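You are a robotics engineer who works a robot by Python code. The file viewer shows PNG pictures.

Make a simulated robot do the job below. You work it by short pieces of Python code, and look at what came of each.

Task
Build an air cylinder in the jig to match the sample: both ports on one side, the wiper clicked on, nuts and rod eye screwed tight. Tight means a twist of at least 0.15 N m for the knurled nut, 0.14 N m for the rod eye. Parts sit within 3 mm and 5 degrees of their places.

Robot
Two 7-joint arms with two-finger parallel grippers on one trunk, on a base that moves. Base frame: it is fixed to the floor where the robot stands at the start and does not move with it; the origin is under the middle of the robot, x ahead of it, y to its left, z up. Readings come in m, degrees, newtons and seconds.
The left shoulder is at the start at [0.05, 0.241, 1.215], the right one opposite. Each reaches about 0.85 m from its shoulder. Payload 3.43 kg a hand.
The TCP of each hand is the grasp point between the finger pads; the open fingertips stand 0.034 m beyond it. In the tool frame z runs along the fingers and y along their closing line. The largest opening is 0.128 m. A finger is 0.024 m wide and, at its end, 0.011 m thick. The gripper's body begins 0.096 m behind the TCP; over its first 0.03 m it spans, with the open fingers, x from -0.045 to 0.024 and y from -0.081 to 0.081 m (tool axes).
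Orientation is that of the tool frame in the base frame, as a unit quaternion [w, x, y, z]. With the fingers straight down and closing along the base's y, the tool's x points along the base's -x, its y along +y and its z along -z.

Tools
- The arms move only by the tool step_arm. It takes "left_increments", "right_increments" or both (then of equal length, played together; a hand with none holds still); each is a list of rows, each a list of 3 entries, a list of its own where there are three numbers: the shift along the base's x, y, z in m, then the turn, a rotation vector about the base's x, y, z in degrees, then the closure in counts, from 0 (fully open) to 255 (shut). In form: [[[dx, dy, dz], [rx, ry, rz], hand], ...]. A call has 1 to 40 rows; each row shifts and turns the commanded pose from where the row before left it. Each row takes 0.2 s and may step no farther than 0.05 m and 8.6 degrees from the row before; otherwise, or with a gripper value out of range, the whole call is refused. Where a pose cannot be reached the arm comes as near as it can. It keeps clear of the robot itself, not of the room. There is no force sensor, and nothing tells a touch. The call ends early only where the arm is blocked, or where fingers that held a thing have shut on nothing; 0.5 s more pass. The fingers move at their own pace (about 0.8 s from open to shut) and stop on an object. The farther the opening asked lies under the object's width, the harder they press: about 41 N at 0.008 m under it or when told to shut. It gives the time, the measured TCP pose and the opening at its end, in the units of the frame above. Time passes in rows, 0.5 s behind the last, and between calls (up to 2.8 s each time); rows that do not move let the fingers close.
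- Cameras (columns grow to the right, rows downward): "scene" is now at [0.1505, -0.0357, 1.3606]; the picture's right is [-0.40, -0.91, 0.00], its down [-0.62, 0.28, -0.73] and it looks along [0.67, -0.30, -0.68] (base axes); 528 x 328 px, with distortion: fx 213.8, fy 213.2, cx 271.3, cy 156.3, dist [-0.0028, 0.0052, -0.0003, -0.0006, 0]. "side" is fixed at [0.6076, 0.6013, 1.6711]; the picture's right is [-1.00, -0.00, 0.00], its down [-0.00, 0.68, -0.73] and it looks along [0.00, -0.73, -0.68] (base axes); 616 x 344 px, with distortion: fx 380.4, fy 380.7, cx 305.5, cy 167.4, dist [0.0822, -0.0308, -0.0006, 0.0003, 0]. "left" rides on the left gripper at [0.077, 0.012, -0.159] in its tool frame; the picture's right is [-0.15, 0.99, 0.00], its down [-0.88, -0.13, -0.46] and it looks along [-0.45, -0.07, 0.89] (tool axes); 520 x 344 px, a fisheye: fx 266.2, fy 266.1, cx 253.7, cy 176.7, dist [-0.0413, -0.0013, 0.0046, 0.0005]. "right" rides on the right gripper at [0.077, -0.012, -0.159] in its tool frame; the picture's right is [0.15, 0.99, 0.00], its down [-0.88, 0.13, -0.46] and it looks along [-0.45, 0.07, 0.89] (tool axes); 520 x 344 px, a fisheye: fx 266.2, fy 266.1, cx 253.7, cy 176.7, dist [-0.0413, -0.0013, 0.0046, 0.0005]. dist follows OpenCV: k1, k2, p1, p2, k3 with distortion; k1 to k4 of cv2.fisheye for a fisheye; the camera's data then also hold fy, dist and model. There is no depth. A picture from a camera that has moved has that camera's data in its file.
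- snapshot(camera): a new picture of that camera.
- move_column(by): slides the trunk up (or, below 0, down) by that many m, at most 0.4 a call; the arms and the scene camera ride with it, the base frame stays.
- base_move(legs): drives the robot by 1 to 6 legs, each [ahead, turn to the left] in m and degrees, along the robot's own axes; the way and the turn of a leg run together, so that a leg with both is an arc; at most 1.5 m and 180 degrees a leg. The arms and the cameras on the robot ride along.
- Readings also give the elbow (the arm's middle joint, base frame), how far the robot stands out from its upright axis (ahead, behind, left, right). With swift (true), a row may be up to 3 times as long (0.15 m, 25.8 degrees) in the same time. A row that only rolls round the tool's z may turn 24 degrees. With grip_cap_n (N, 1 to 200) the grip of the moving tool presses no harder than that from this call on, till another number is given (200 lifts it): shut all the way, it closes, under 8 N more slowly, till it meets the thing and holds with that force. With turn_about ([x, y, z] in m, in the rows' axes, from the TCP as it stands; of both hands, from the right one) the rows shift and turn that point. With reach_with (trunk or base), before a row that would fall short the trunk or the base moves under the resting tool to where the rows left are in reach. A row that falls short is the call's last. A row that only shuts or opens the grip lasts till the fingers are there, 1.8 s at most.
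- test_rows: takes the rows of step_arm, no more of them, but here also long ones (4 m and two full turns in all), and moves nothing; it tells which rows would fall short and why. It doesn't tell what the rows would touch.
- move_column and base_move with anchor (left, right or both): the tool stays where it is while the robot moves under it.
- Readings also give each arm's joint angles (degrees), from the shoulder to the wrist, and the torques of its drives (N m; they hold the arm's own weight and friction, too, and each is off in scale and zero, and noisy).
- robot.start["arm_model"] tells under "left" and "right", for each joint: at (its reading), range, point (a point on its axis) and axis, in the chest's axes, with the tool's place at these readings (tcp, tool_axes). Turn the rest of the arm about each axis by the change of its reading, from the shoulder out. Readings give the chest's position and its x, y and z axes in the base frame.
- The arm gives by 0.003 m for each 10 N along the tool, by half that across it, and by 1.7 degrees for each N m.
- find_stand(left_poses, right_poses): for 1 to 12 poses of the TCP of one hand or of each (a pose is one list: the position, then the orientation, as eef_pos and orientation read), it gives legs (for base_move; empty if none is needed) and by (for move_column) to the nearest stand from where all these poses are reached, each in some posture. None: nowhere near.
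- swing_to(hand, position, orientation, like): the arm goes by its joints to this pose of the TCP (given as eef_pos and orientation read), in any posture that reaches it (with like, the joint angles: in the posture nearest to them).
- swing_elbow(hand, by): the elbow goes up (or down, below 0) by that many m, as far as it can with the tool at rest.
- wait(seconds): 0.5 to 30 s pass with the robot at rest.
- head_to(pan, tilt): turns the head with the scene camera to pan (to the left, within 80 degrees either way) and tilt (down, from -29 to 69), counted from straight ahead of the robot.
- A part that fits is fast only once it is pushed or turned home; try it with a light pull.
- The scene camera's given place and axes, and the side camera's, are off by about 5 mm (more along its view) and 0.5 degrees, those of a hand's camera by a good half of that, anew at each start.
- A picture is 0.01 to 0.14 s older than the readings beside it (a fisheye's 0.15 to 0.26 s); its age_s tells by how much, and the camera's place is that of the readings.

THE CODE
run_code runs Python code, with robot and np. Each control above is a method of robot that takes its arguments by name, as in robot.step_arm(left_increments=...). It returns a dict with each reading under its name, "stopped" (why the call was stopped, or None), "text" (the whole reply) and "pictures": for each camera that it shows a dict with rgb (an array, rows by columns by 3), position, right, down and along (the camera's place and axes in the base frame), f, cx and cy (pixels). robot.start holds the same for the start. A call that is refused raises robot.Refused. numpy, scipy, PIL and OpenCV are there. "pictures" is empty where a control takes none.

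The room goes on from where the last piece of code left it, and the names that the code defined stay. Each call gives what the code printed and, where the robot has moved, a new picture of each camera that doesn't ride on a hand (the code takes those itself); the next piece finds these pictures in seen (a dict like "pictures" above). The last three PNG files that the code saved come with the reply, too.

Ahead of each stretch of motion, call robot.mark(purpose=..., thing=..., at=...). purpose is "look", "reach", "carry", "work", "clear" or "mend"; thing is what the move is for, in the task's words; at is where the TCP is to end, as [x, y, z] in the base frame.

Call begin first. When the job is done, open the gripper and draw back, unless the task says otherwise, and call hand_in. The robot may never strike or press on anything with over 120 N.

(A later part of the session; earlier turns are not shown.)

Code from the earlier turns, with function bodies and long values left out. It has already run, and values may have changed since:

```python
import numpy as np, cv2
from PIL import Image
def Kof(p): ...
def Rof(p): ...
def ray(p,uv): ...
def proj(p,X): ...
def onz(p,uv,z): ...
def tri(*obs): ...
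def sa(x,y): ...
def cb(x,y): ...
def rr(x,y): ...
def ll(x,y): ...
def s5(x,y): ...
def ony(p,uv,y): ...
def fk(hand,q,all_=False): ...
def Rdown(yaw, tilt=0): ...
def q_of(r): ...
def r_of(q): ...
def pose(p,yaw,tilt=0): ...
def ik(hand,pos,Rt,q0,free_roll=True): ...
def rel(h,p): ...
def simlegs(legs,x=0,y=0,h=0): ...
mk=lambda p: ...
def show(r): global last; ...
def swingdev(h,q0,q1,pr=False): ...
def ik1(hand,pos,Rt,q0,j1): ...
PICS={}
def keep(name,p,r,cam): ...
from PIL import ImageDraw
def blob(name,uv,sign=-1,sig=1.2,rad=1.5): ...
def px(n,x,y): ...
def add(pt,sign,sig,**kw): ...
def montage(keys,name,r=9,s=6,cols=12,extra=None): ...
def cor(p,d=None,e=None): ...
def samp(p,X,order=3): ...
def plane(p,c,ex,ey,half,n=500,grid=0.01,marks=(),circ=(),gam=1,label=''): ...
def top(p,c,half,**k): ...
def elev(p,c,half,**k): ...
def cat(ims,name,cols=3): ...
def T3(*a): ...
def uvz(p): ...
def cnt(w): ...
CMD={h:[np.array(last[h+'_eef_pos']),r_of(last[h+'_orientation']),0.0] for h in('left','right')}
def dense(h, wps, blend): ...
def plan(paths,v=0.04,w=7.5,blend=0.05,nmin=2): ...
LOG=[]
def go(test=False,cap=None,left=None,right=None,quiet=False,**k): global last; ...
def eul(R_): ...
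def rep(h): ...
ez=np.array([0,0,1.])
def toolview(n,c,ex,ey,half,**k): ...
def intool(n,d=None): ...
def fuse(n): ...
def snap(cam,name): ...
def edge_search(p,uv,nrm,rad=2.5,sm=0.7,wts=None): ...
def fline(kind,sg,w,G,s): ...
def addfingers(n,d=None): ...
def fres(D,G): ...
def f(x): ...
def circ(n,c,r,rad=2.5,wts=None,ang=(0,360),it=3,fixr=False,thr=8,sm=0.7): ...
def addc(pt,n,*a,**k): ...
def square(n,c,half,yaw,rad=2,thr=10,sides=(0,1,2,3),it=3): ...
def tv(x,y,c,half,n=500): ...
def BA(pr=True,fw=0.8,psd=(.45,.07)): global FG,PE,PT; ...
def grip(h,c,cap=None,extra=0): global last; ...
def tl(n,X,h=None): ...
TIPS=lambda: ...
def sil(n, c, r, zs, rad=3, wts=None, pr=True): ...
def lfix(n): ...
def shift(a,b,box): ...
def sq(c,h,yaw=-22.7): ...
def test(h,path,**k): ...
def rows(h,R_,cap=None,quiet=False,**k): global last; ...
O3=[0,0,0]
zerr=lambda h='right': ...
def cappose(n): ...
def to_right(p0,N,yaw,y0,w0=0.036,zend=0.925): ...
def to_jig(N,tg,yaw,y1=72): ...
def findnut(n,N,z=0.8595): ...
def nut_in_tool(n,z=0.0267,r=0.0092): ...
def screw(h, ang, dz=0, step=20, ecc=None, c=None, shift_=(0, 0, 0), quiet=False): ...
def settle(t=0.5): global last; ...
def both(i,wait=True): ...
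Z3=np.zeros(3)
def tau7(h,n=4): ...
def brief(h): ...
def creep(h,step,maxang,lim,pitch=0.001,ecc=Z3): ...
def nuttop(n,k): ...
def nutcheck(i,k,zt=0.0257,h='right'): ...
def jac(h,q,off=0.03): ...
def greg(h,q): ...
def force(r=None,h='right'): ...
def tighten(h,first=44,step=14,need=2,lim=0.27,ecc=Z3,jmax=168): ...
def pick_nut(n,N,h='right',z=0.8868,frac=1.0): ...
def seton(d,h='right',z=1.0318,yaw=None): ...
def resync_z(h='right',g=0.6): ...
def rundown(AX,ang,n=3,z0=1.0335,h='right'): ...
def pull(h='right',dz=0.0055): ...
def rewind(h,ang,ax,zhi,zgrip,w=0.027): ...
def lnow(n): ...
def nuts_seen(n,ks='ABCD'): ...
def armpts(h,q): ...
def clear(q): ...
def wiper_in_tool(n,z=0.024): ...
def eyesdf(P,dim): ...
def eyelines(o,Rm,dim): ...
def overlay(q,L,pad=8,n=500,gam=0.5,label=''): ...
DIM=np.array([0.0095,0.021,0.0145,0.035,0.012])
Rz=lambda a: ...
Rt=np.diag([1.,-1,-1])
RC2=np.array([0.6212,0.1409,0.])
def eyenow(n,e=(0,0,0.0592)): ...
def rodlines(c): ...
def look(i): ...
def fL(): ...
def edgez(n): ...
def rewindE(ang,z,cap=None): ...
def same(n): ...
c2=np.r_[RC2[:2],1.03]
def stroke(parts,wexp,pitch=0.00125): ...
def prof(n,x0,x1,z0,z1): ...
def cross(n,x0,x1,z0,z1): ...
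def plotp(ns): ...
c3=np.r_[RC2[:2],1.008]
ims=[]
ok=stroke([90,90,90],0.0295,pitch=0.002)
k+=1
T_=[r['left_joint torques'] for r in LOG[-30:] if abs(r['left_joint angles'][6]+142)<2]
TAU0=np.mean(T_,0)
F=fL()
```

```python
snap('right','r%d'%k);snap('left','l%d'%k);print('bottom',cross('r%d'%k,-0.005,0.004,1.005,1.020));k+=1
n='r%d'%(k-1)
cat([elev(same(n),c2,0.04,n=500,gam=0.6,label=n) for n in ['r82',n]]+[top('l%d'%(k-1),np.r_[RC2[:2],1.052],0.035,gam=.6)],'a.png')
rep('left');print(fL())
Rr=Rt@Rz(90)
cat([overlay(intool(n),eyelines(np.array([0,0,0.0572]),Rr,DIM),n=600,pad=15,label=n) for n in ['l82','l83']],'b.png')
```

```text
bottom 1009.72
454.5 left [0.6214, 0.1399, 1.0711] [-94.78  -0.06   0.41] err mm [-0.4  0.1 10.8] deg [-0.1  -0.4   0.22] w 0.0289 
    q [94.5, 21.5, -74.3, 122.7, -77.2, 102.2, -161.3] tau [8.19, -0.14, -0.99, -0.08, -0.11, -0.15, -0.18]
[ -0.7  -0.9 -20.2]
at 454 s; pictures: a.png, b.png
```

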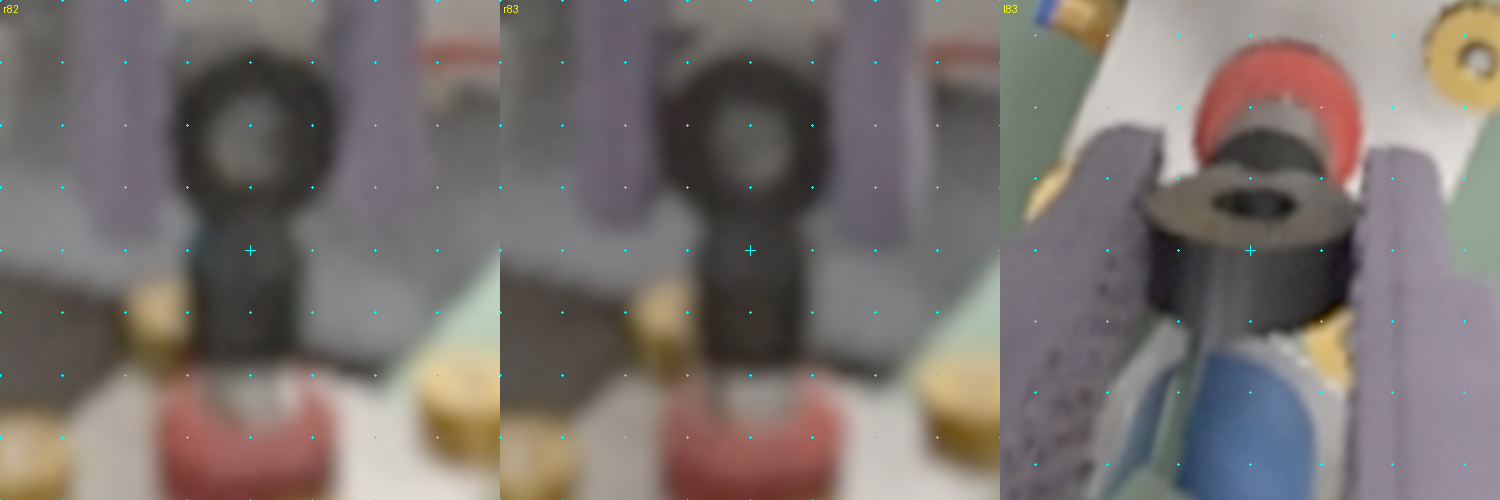

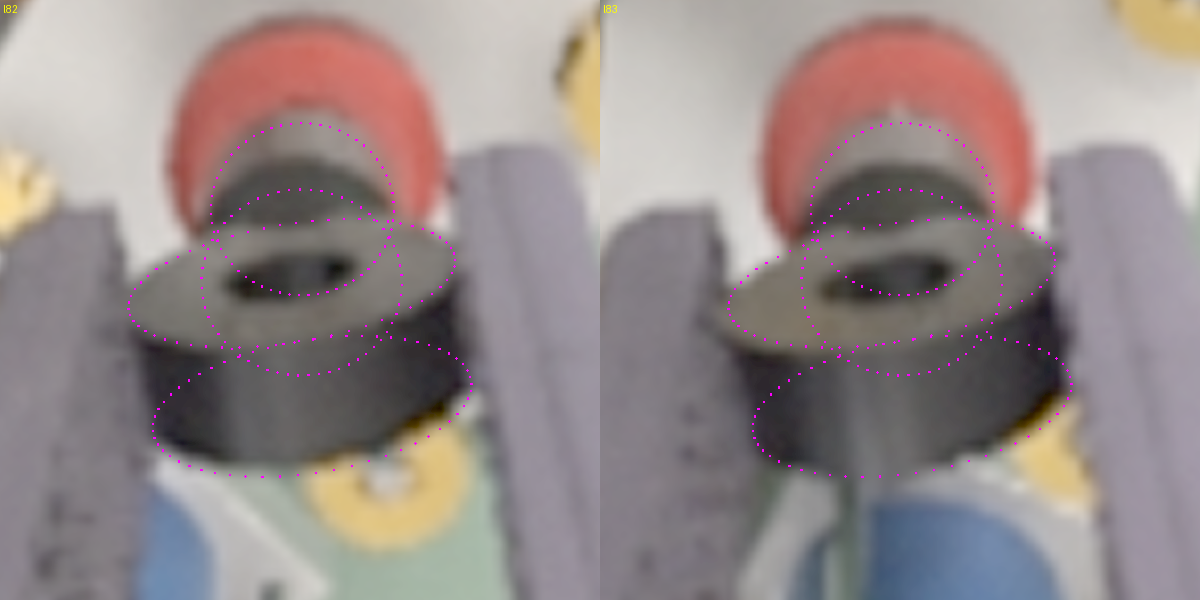

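```python
cc=cnt(0.040);dz=1.0722-CMD['left'][0][2]
rows('left',[([0,0,dz*.5],O3,255),([0,0,dz*.4],O3,255),(O3,O3,cc)]+[([0,0,dz*.025],[0,0,22.5],cc)]*4+[(O3,O3,cc),(O3,O3,255)],quiet=True);brief('left');print(fL())
if abs(last['left_gripper_width']-0.0118)<0.001 and not last['stopped']:
    TAU0=np.array(last['left_joint torques'])
    rows('left',[([0,0,-0.005],O3,255),([0,0.0003,-0.005],O3,255),([0,0.0003,-0.004],O3,255)],quiet=True);brief('left');print(fL())
    for i in range(3):
        screw('left',-20,-0.0004,step=7,ecc=Z3,quiet=True);brief('left');print(fL())
        if last['stopped'] or abs(last['left_joint torques'][6])>0.55: break
    tau7('left',2)
snap('right','r%d'%k);snap('left','l%d'%k);print('bottom',cross('r%d'%k,-0.005,0.004,1.005,1.020));k+=1
n='r%d'%(k-1)
cat([elev(same(n),c2,0.04,n=500,gam=0.6,label=n) for n in ['r83',n]]+[top('l%d'%(k-1),np.r_[RC2[:2],1.0],0.06,gam=.8)],'a.png')
```

```text
457.5 j7 -73.4 tau7 -0.03 yawerr -0.04 w 0.0118 z 1.0743 err [0.1 1.  2.1] tau5,6 [-0.12, -0.18]
[0.2 0.  1.8]
458.3 j7 -73.3 tau7 0.02 yawerr 0.19 w 0.0118 z 1.0741 err [-0.2  0.2 15.9] tau5,6 [-0.59, -0.89]
[ -0.3  -4.9 -33.5]
459.3 j7 -92.3 tau7 -0.5 yawerr 0.87 w 0.0118 z 1.0728 err [-0.7  0.4 15. ] tau5,6 [-0.11, -0.34]
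[ -1.2  -2.4 -30.9]
460.4 j7 -112.2 tau7 -0.54 yawerr 0.59 w 0.0118 z 1.0728 err [-0.9  0.4 15.4] tau5,6 [-0.16, -0.22]
[ -1.1  -2.  -31.5]
461.3 j7 -131.7 tau7 -0.53 yawerr 0.73 w 0.0118 z 1.0728 err [-0.7  0.4 15.8] tau5,6 [-0.25, -0.23]
[ -1.   -2.1 -33.2]
   tau7 [-0.39, -0.29]
bottom 1009.38
at 462 s; pictures: scene, side, a.png
```

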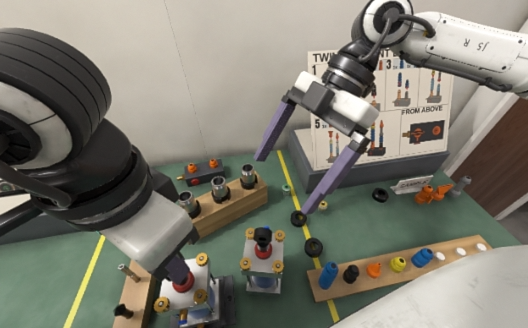

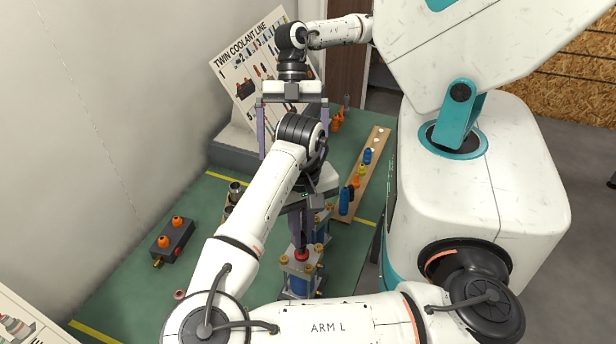

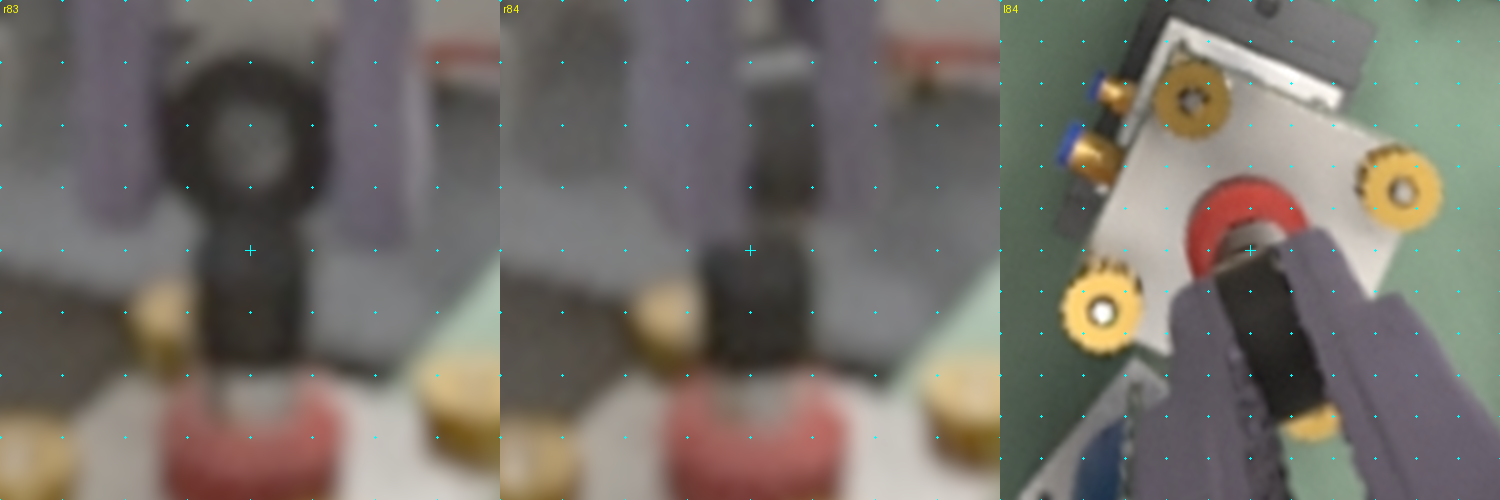

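```python
S0=np.array([0.595,0.010,0.0])
cat([top('r62',S0+0.997*ez,0.06,gam=.7),top('r62',S0+1.043*ez,0.03,gam=.5),top('c63',S0+1.043*ez,0.03,gam=.5),top('r20',S0+1.043*ez,0.03,gam=.5),top('r20',S0+0.997*ez,0.06,gam=.7),top('c63',S0+0.997*ez,0.06,gam=.7)],'a.png')
for a in (-40,-44,-48,-52):
    n_=3;print(a,robot.test_rows(left_increments=[[[0,0,0.004],[0,0,0],255]]*3+[[[0,0,0],[0,0,a/n_],255]]*n_)['text'][:200])
```

```text
-40 every row is in reach
-44 every row is in reach
-48 left hand would fall short: row 6 (row 6: joint 6, 7 at its end (1 is at the shoulder); short by 0.001 m and 4.0 degrees; another posture of the arm reaches the last pose; with reach_with the robot lo
-52 left hand would fall short: row 6 (row 6: joint 6, 7 at its end (1 is at the shoulder); short by 0.001 m and 8.0 degrees; another posture of the arm reaches the last pose; with reach_with the robot lo
at 462 s; pictures: scene, side, a.png
```

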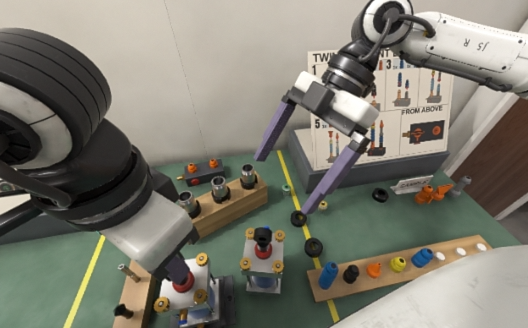

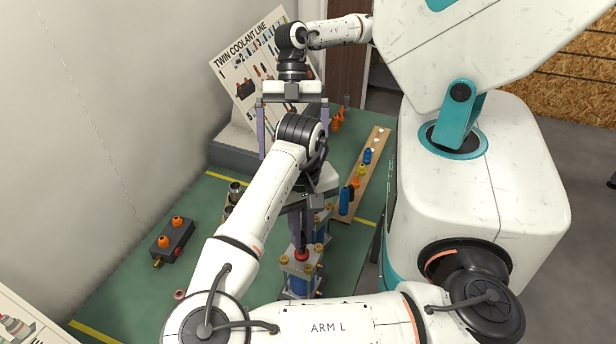

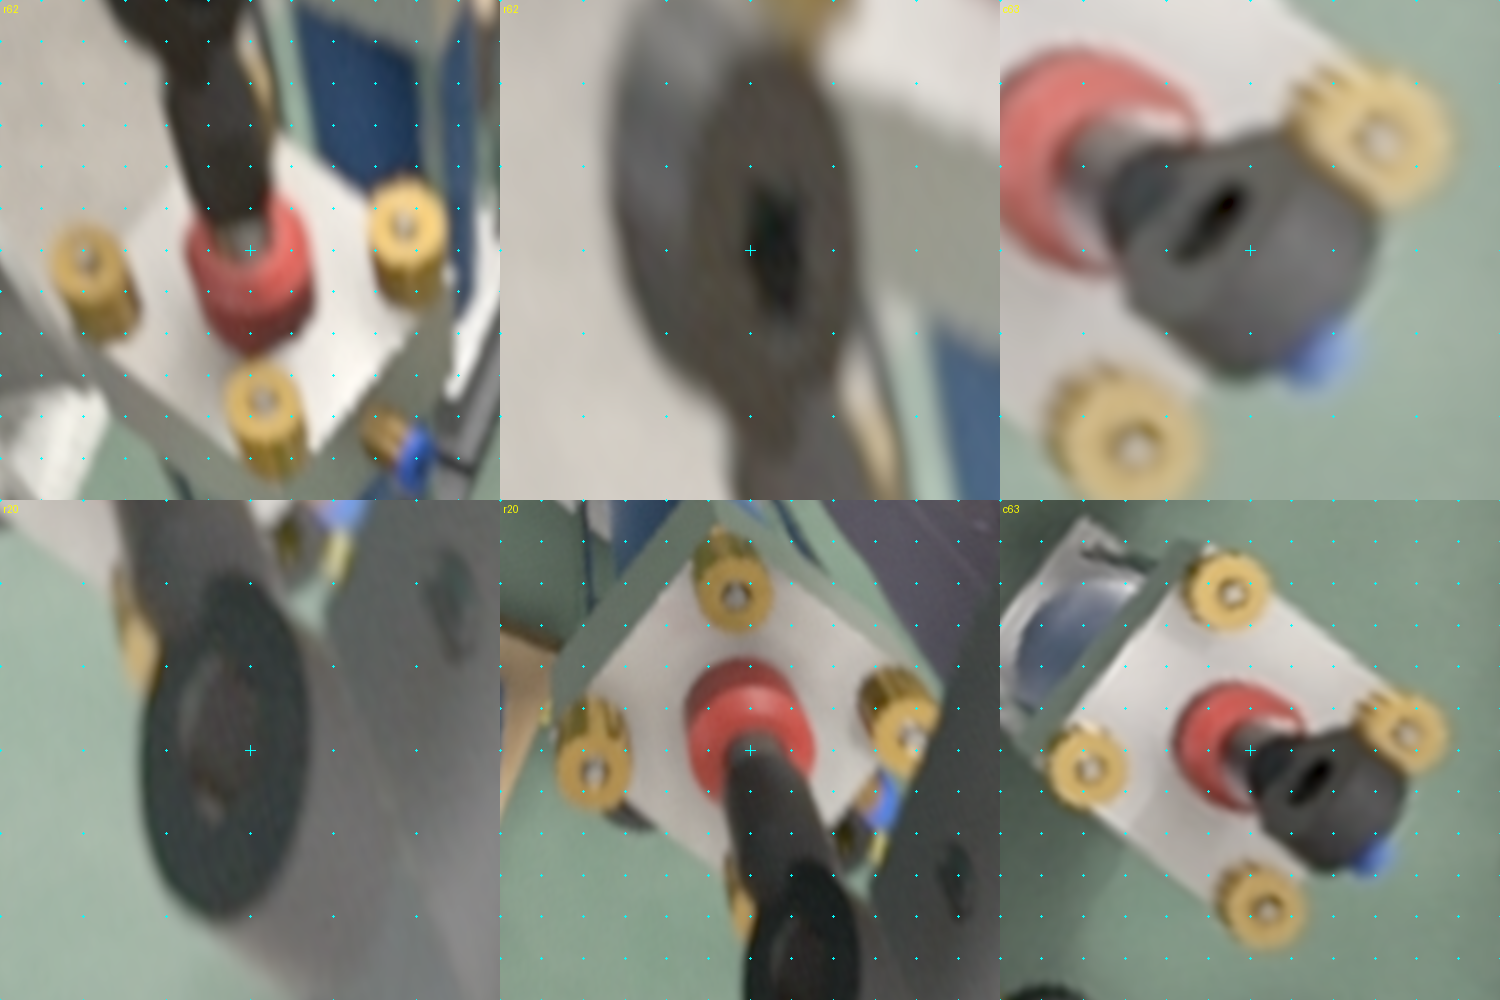

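```python
cc=cnt(0.040);dz=1.0718-CMD['left'][0][2]
rows('left',[([0,-0.0003,dz*.35],O3,255),([0,-0.0003,dz*.35],O3,255),([0,0,dz*.22],O3,255),(O3,O3,cc)]+[([0,0,dz*.02],[0,0,22.5],cc)]*4+[(O3,O3,cc),(O3,O3,255)],quiet=True);brief('left');print(fL())
if abs(last['left_gripper_width']-0.0289)<0.001 and not last['stopped']:
    rows('left',[([0,0,-0.004],[0,0,-2],255),([0,0.0003,-0.004],[0,0,-6],255),([0,0,-0.001],[0,0,-10],255),(O3,[0,0,-12],255),(O3,[0,0,-10],255),(O3,[0,0,-6],255),(O3,[0,0,-2.5],255)],quiet=True);brief('left');print(fL())
rep('left')
snap('right','r%d'%k);snap('left','l%d'%k);print('bottom',cross('r%d'%k,-0.005,0.004,1.005,1.020));k+=1
n='r%d'%(k-1)
cat([elev(same(n),c2,0.04,n=500,gam=0.6,label=n) for n in ['r84',n]]+[top('l%d'%(k-1),np.r_[RC2[:2],1.0],0.06,gam=.8)],'a.png')
```

```text
465.4 j7 -44.3 tau7 0.02 yawerr 0.18 w 0.0289 z 1.0727 err [-1.1  1.4  0.9] tau5,6 [-0.02, 0.0]
[-0.5  0.4  0.6]
467.2 j7 -91.4 tau7 -0.3 yawerr 0.32 w 0.0289 z 1.0715 err [-0.2  1.9  8.7] tau5,6 [-0.03, -0.25]
[ -1.2  -1.4 -16.9]
467.2 left [0.6216, 0.142, 1.0715] [-23.18  -0.36  -0.04] err mm [-0.2  1.9  8.7] deg [-0.18 -0.31  0.32] w 0.0289 
    q [101.2, 23.0, -80.3, 122.7, -73.9, 95.9, -91.4] tau [9.26, -0.46, 0.48, -0.37, -0.03, -0.25, -0.3]
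bottom 1009.83
at 467 s; pictures: scene, side, a.png
```

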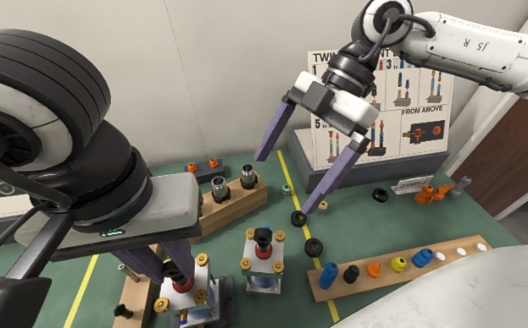

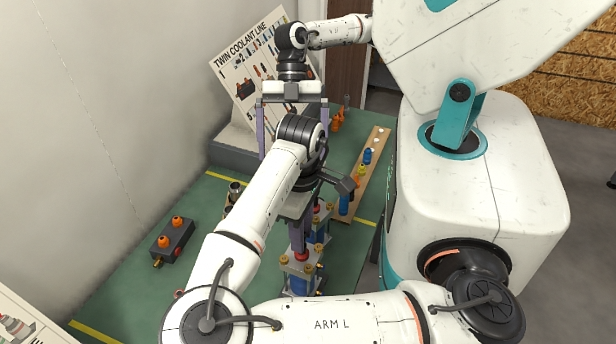

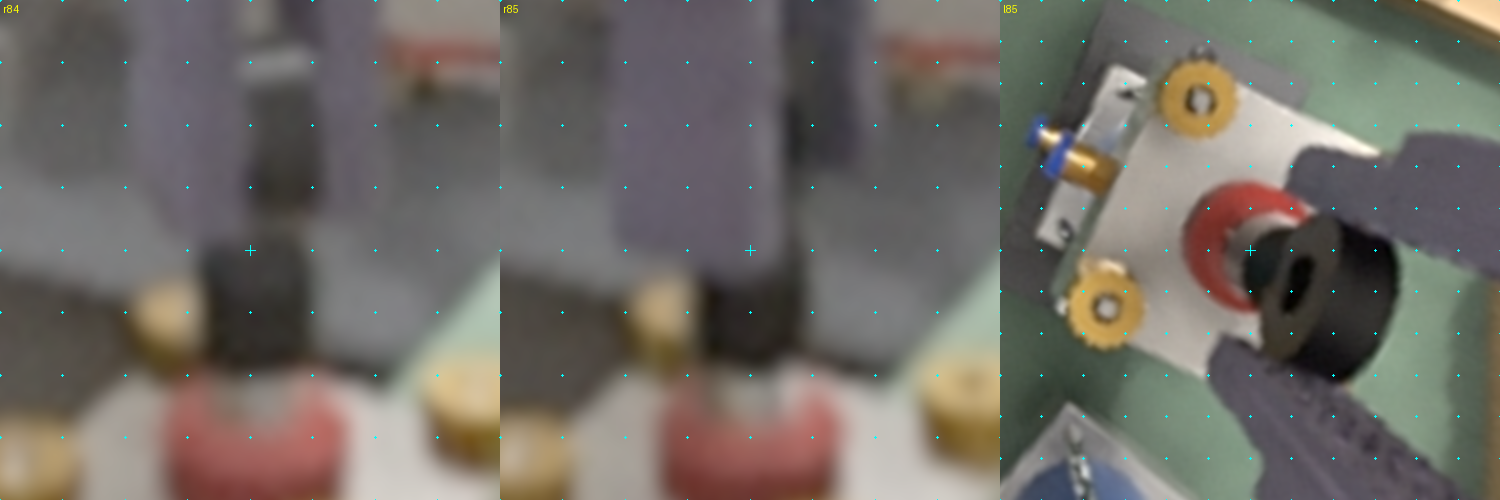

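```python
LP=np.array([0.66,0.33,1.14])
robot.mark(purpose='clear',thing='rod eye',at=LP.tolist())
dz=1.0708-CMD['left'][0][2]
rows('left',[([0,0,dz*.55],O3,255),([0,0,dz*.45],O3,255),(O3,O3,cnt(0.05))],quiet=True);brief('left')
assert last['left_gripper_width']>0.04
p0=CMD['left'][0]
go(left=[(np.r_[p0[:2],1.15],None,cnt(0.08)),(LP,None,0)],v=0.035,blend=0.03)
settle()
for cam,nm in (('left','l86'),('right','r86'),('scene','c86'),('side','s86')): snap(cam,nm)
print('bottom',cross('r86',-0.005,0.004,1.005,1.020))
cj=np.r_[RC2[:2],0.99]
cat([elev(same('r62'),cj,0.085,n=500,gam=0.7,label='r62'),elev(same('r86'),cj,0.085,n=500,gam=0.7,label='r86'),top('l86',np.r_[RC2[:2],1.0],0.085,gam=.7),top('c63',np.r_[RC2[:2],1.0],0.085,gam=.8),top('c86',np.r_[RC2[:2],1.0],0.085,gam=.8),elev('s86',np.r_[RC2[:2],1.0],0.22,gam=.8,grid=0)],'a.png')
plotp(['r62','r82','r86'])
```

```text
468.2 j7 -91.4 tau7 0.0 yawerr 0.18 w 0.05 z 1.0714 err [-0.7  2.3  0.6] tau5,6 [-0.15, -0.06]
470.7 left [0.6593, 0.3322, 1.1419] [-23.65  -0.25  -0.07] err mm [-0.7  2.2  1.9] deg [-0.16 -0.2  -0.15] w 0.1256 
    q [109.0, 62.2, -73.4, 128.8, -60.9, 109.1, -120.2] tau [13.28, -1.32, 2.94, -2.46, -0.17, 0.03, 0.08]
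bottom 1009.63
at 471 s; pictures: scene, side, a.png, b.png
```

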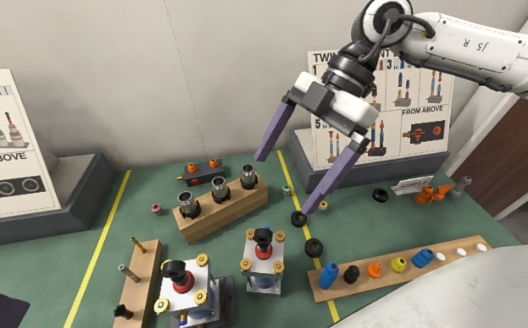

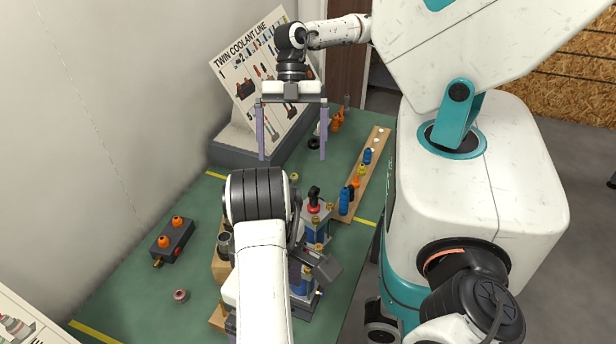

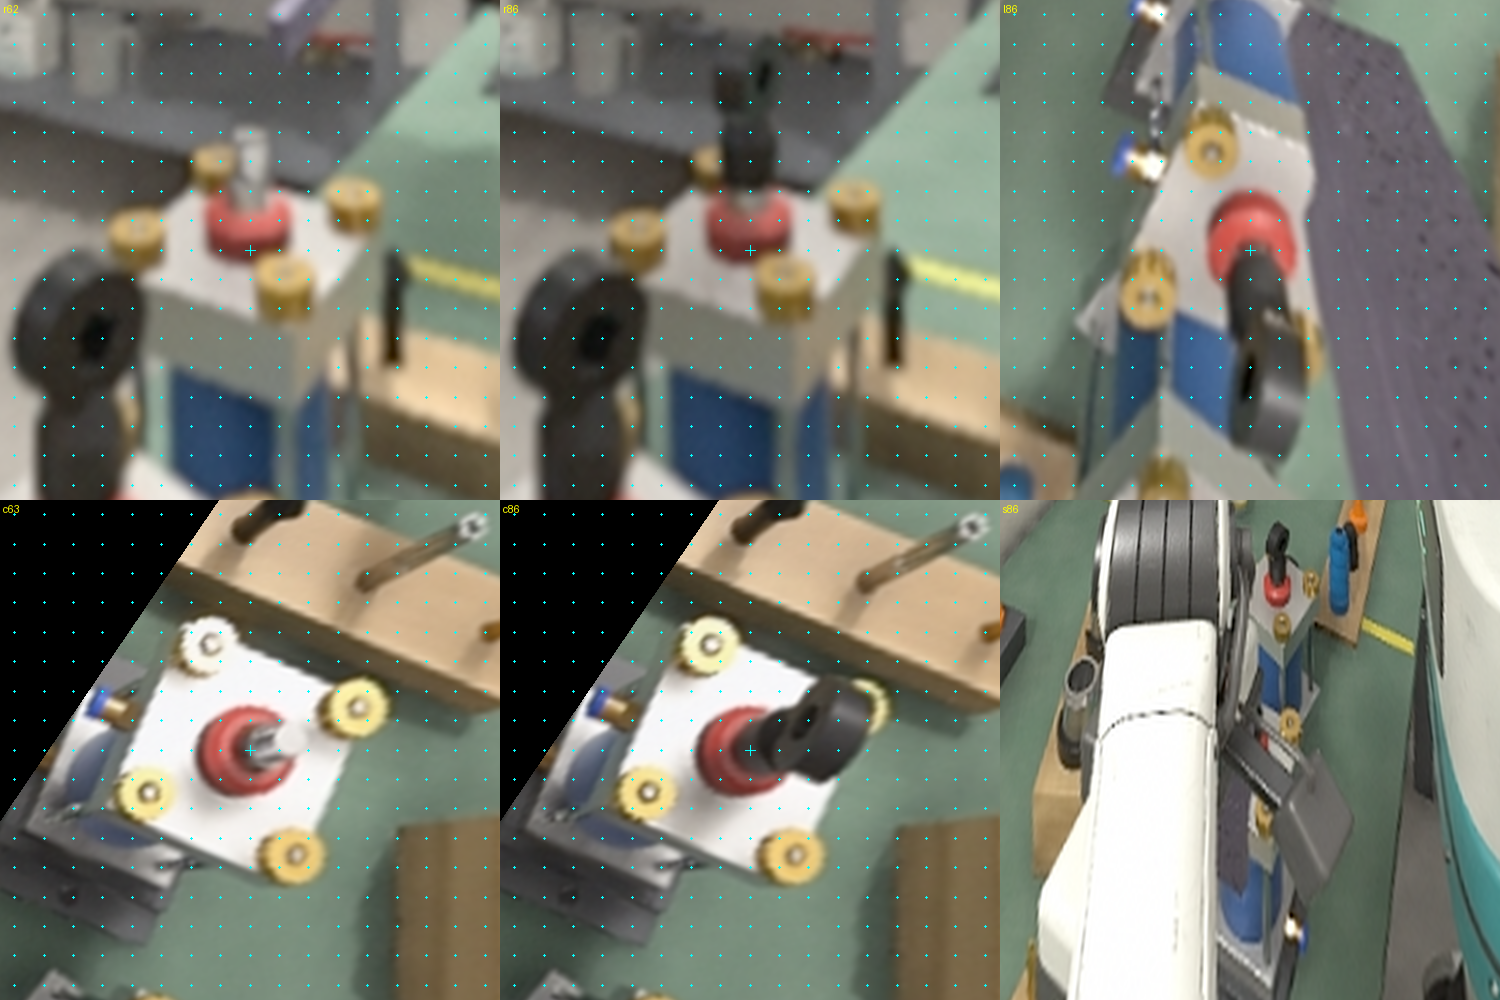

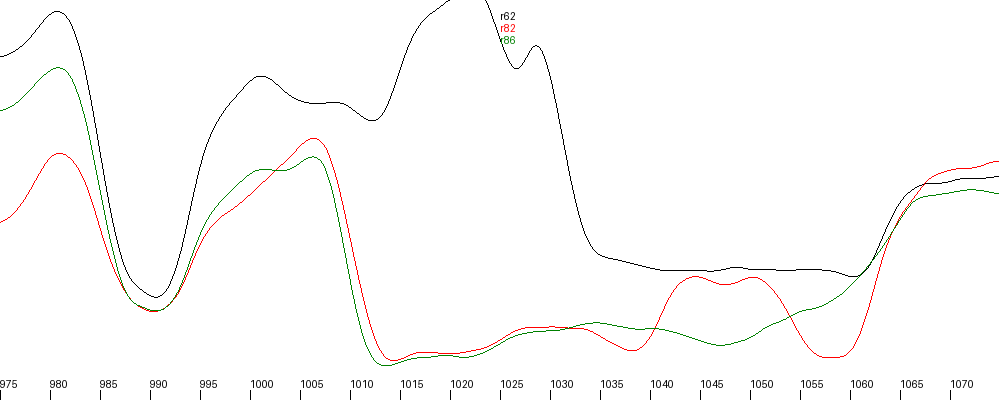

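```python
def asm(c,ztop,yaw,dz):
    t=np.linspace(0,2*np.pi,30);R_=Rz(yaw);L=eyelines(np.r_[c[:2],ztop+dz],Rz(yaw+90),DIM)
    L+=[np.c_[c[0]+0.015*np.cos(t),c[1]+0.015*np.sin(t),0*t+ztop]]
    for a,b in ((1,1),(1,-1),(-1,1),(-1,-1)):
        p=np.r_[c[:2],0]+R_@np.array([a,b,0])*0.027;L.append(np.c_[p[0]+0.009*np.cos(t),p[1]+0.009*np.sin(t),0*t+ztop+0.0115])
    return L
# sample: triangulate its four nut tops
def P_(n,c,half,uv): return proj(cor(n),np.array(c)+np.array([(uv[0]-250)/250*half,-(uv[1]-250)/250*half,0]))[0]
cS=S0+0.997*ez
obs={'W':[('r62',(89,259)),('r20',(95,272)),('c63',(90,268))],'E':[('r62',(405,227)),('r20',(412,237)),('c63',(408,232))],'S':[('r62',(263,401)),('c63',(268,409))],'N':[('r20',(235,95)),('c63',(232,93))]}
N_={a:tri(*[(cor(n),P_(n,cS,0.06,uv)) for n,uv in o]) for a,o in obs.items()};print(N_)
Sc=(N_['W'][0]+N_['E'][0])/2;print(Sc)
ims=[overlay(cor(n),asm(Sc,Sc[2]-0.0115,-39,0.0210),n=480,pad=3,label=n+' sample',gam=.7) for n in ('r86','r20','l62')]
ims+=[overlay(q,asm(RC2,0.9935,-23.3,0.0210),n=480,pad=3,label='built',gam=.7) for q in (same('r86'),cor('l86'),cor('c86'))]
cat(ims,'a.png')
cat([Image.fromarray(PICS[n]['rgb']).crop((0,60,420,344)).resize((756,511),Image.LANCZOS) for n in ('s_side','s86')]+[Image.fromarray(PICS[n]['rgb']).resize((756,470),Image.LANCZOS) for n in ('c2','c86')],'b.png',cols=2)
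```

```text
{'W': (array([0.557 , 0.006 , 0.9983]), [0.2, 0.7, 0.8]), 'E': (array([0.6326, 0.0144, 0.9982]), [0.4, 0.6, 0.3]), 'S': (array([ 0.5986, -0.0277,  0.9985]), [0.1, 0.1]), 'N': (array([0.5909, 0.0476, 0.9974]), [0.4, 0.4])}
[0.5948 0.0102 0.9983]
at 471 s; pictures: a.png, b.png
```

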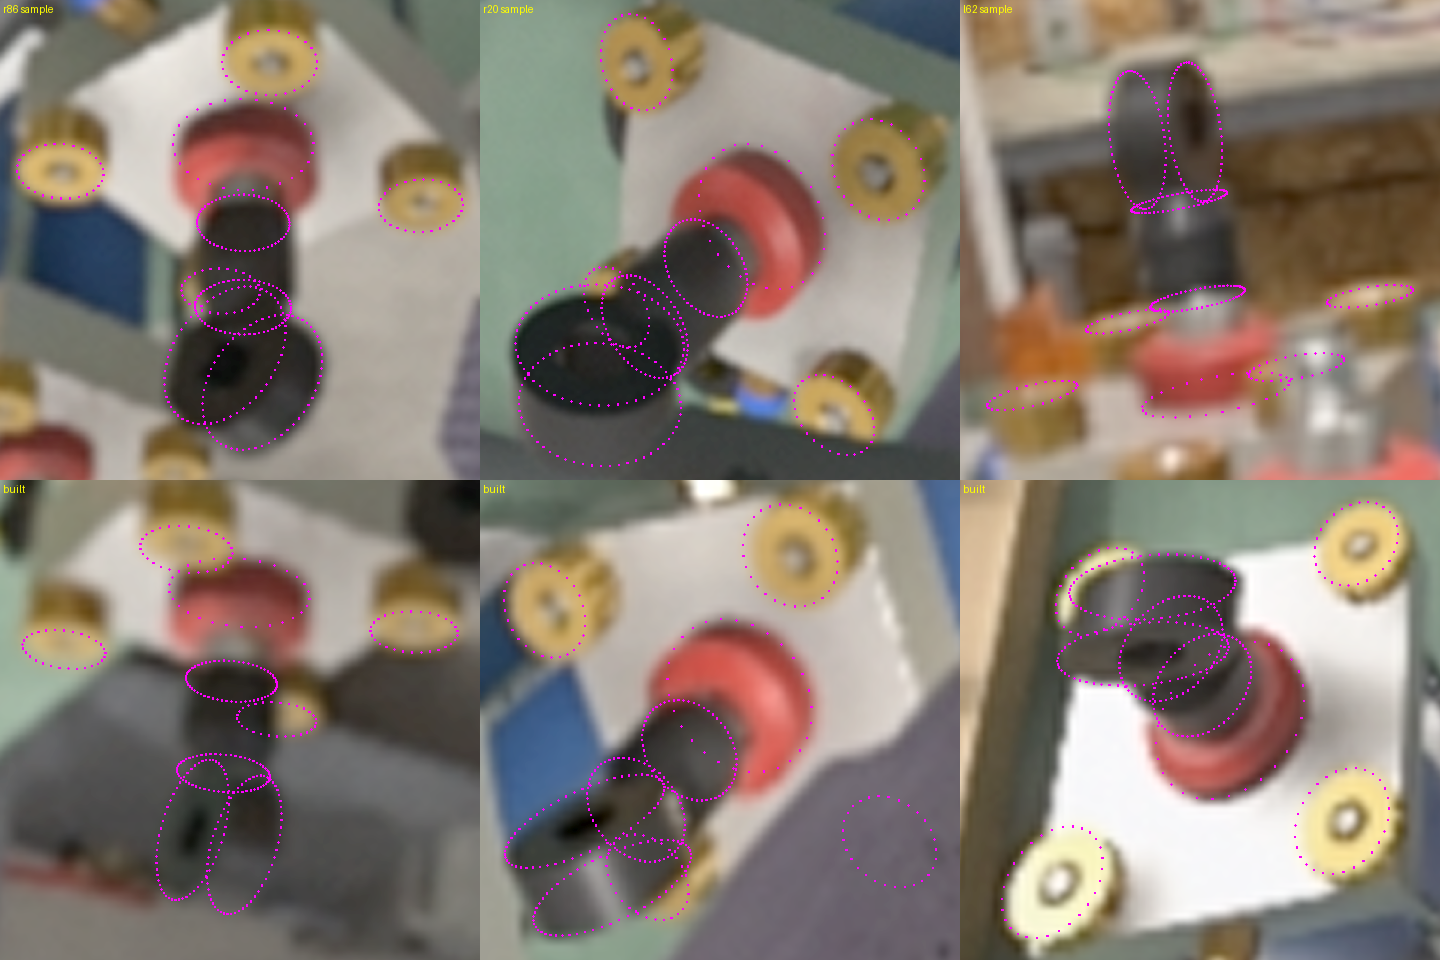

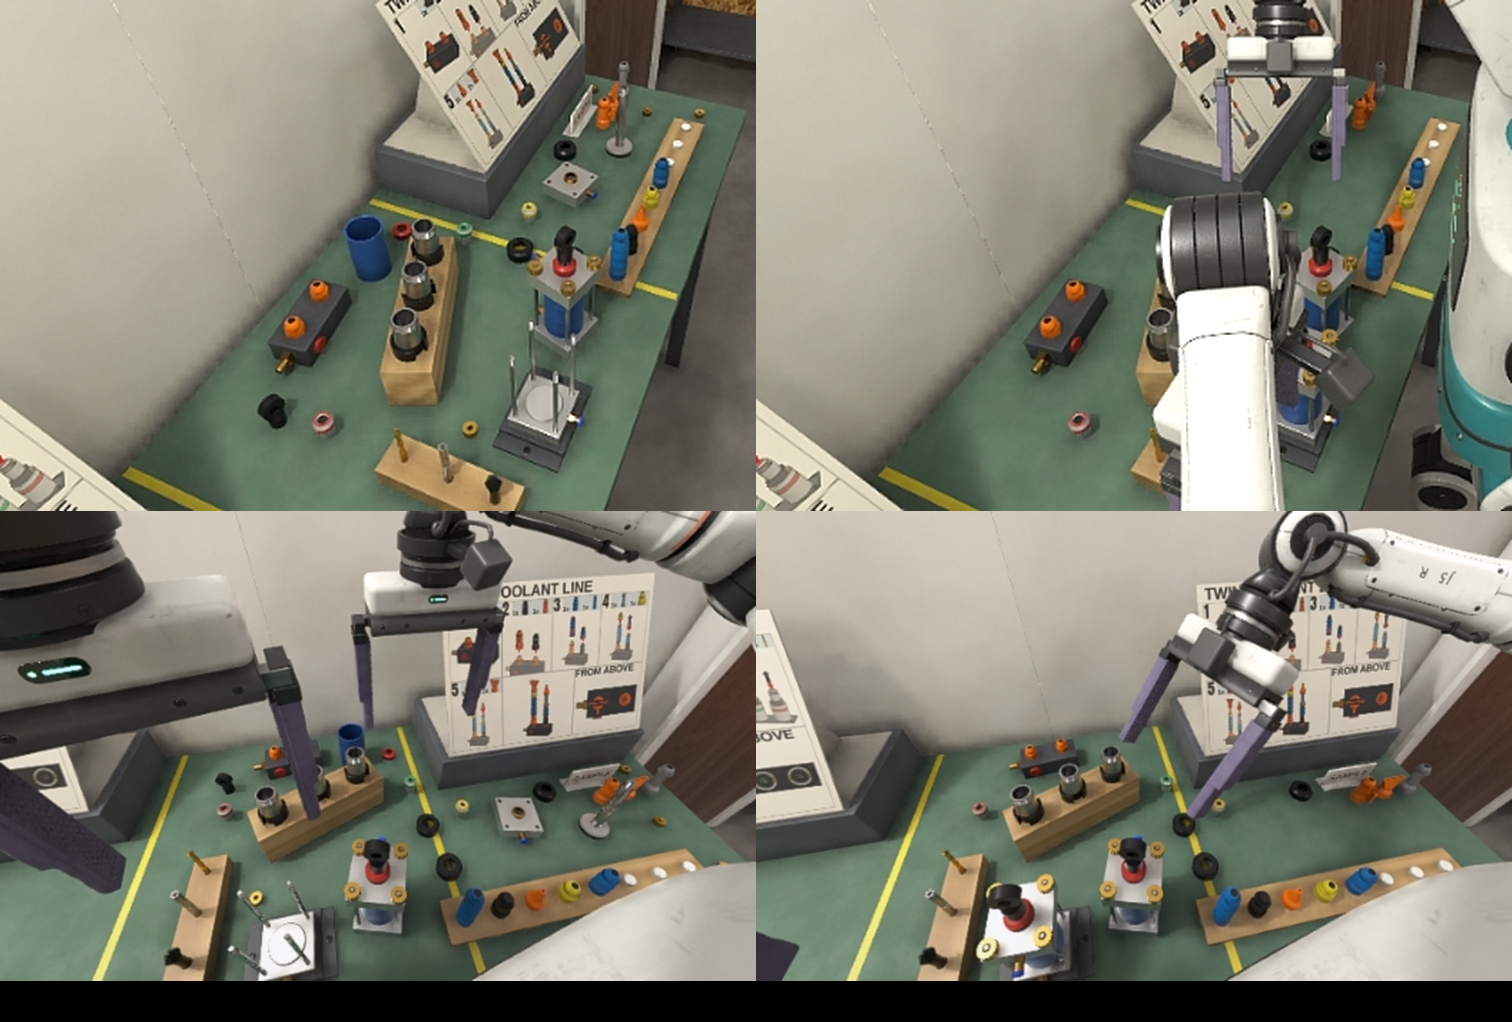

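Request:
hand_in()

```text
Handed in.
```

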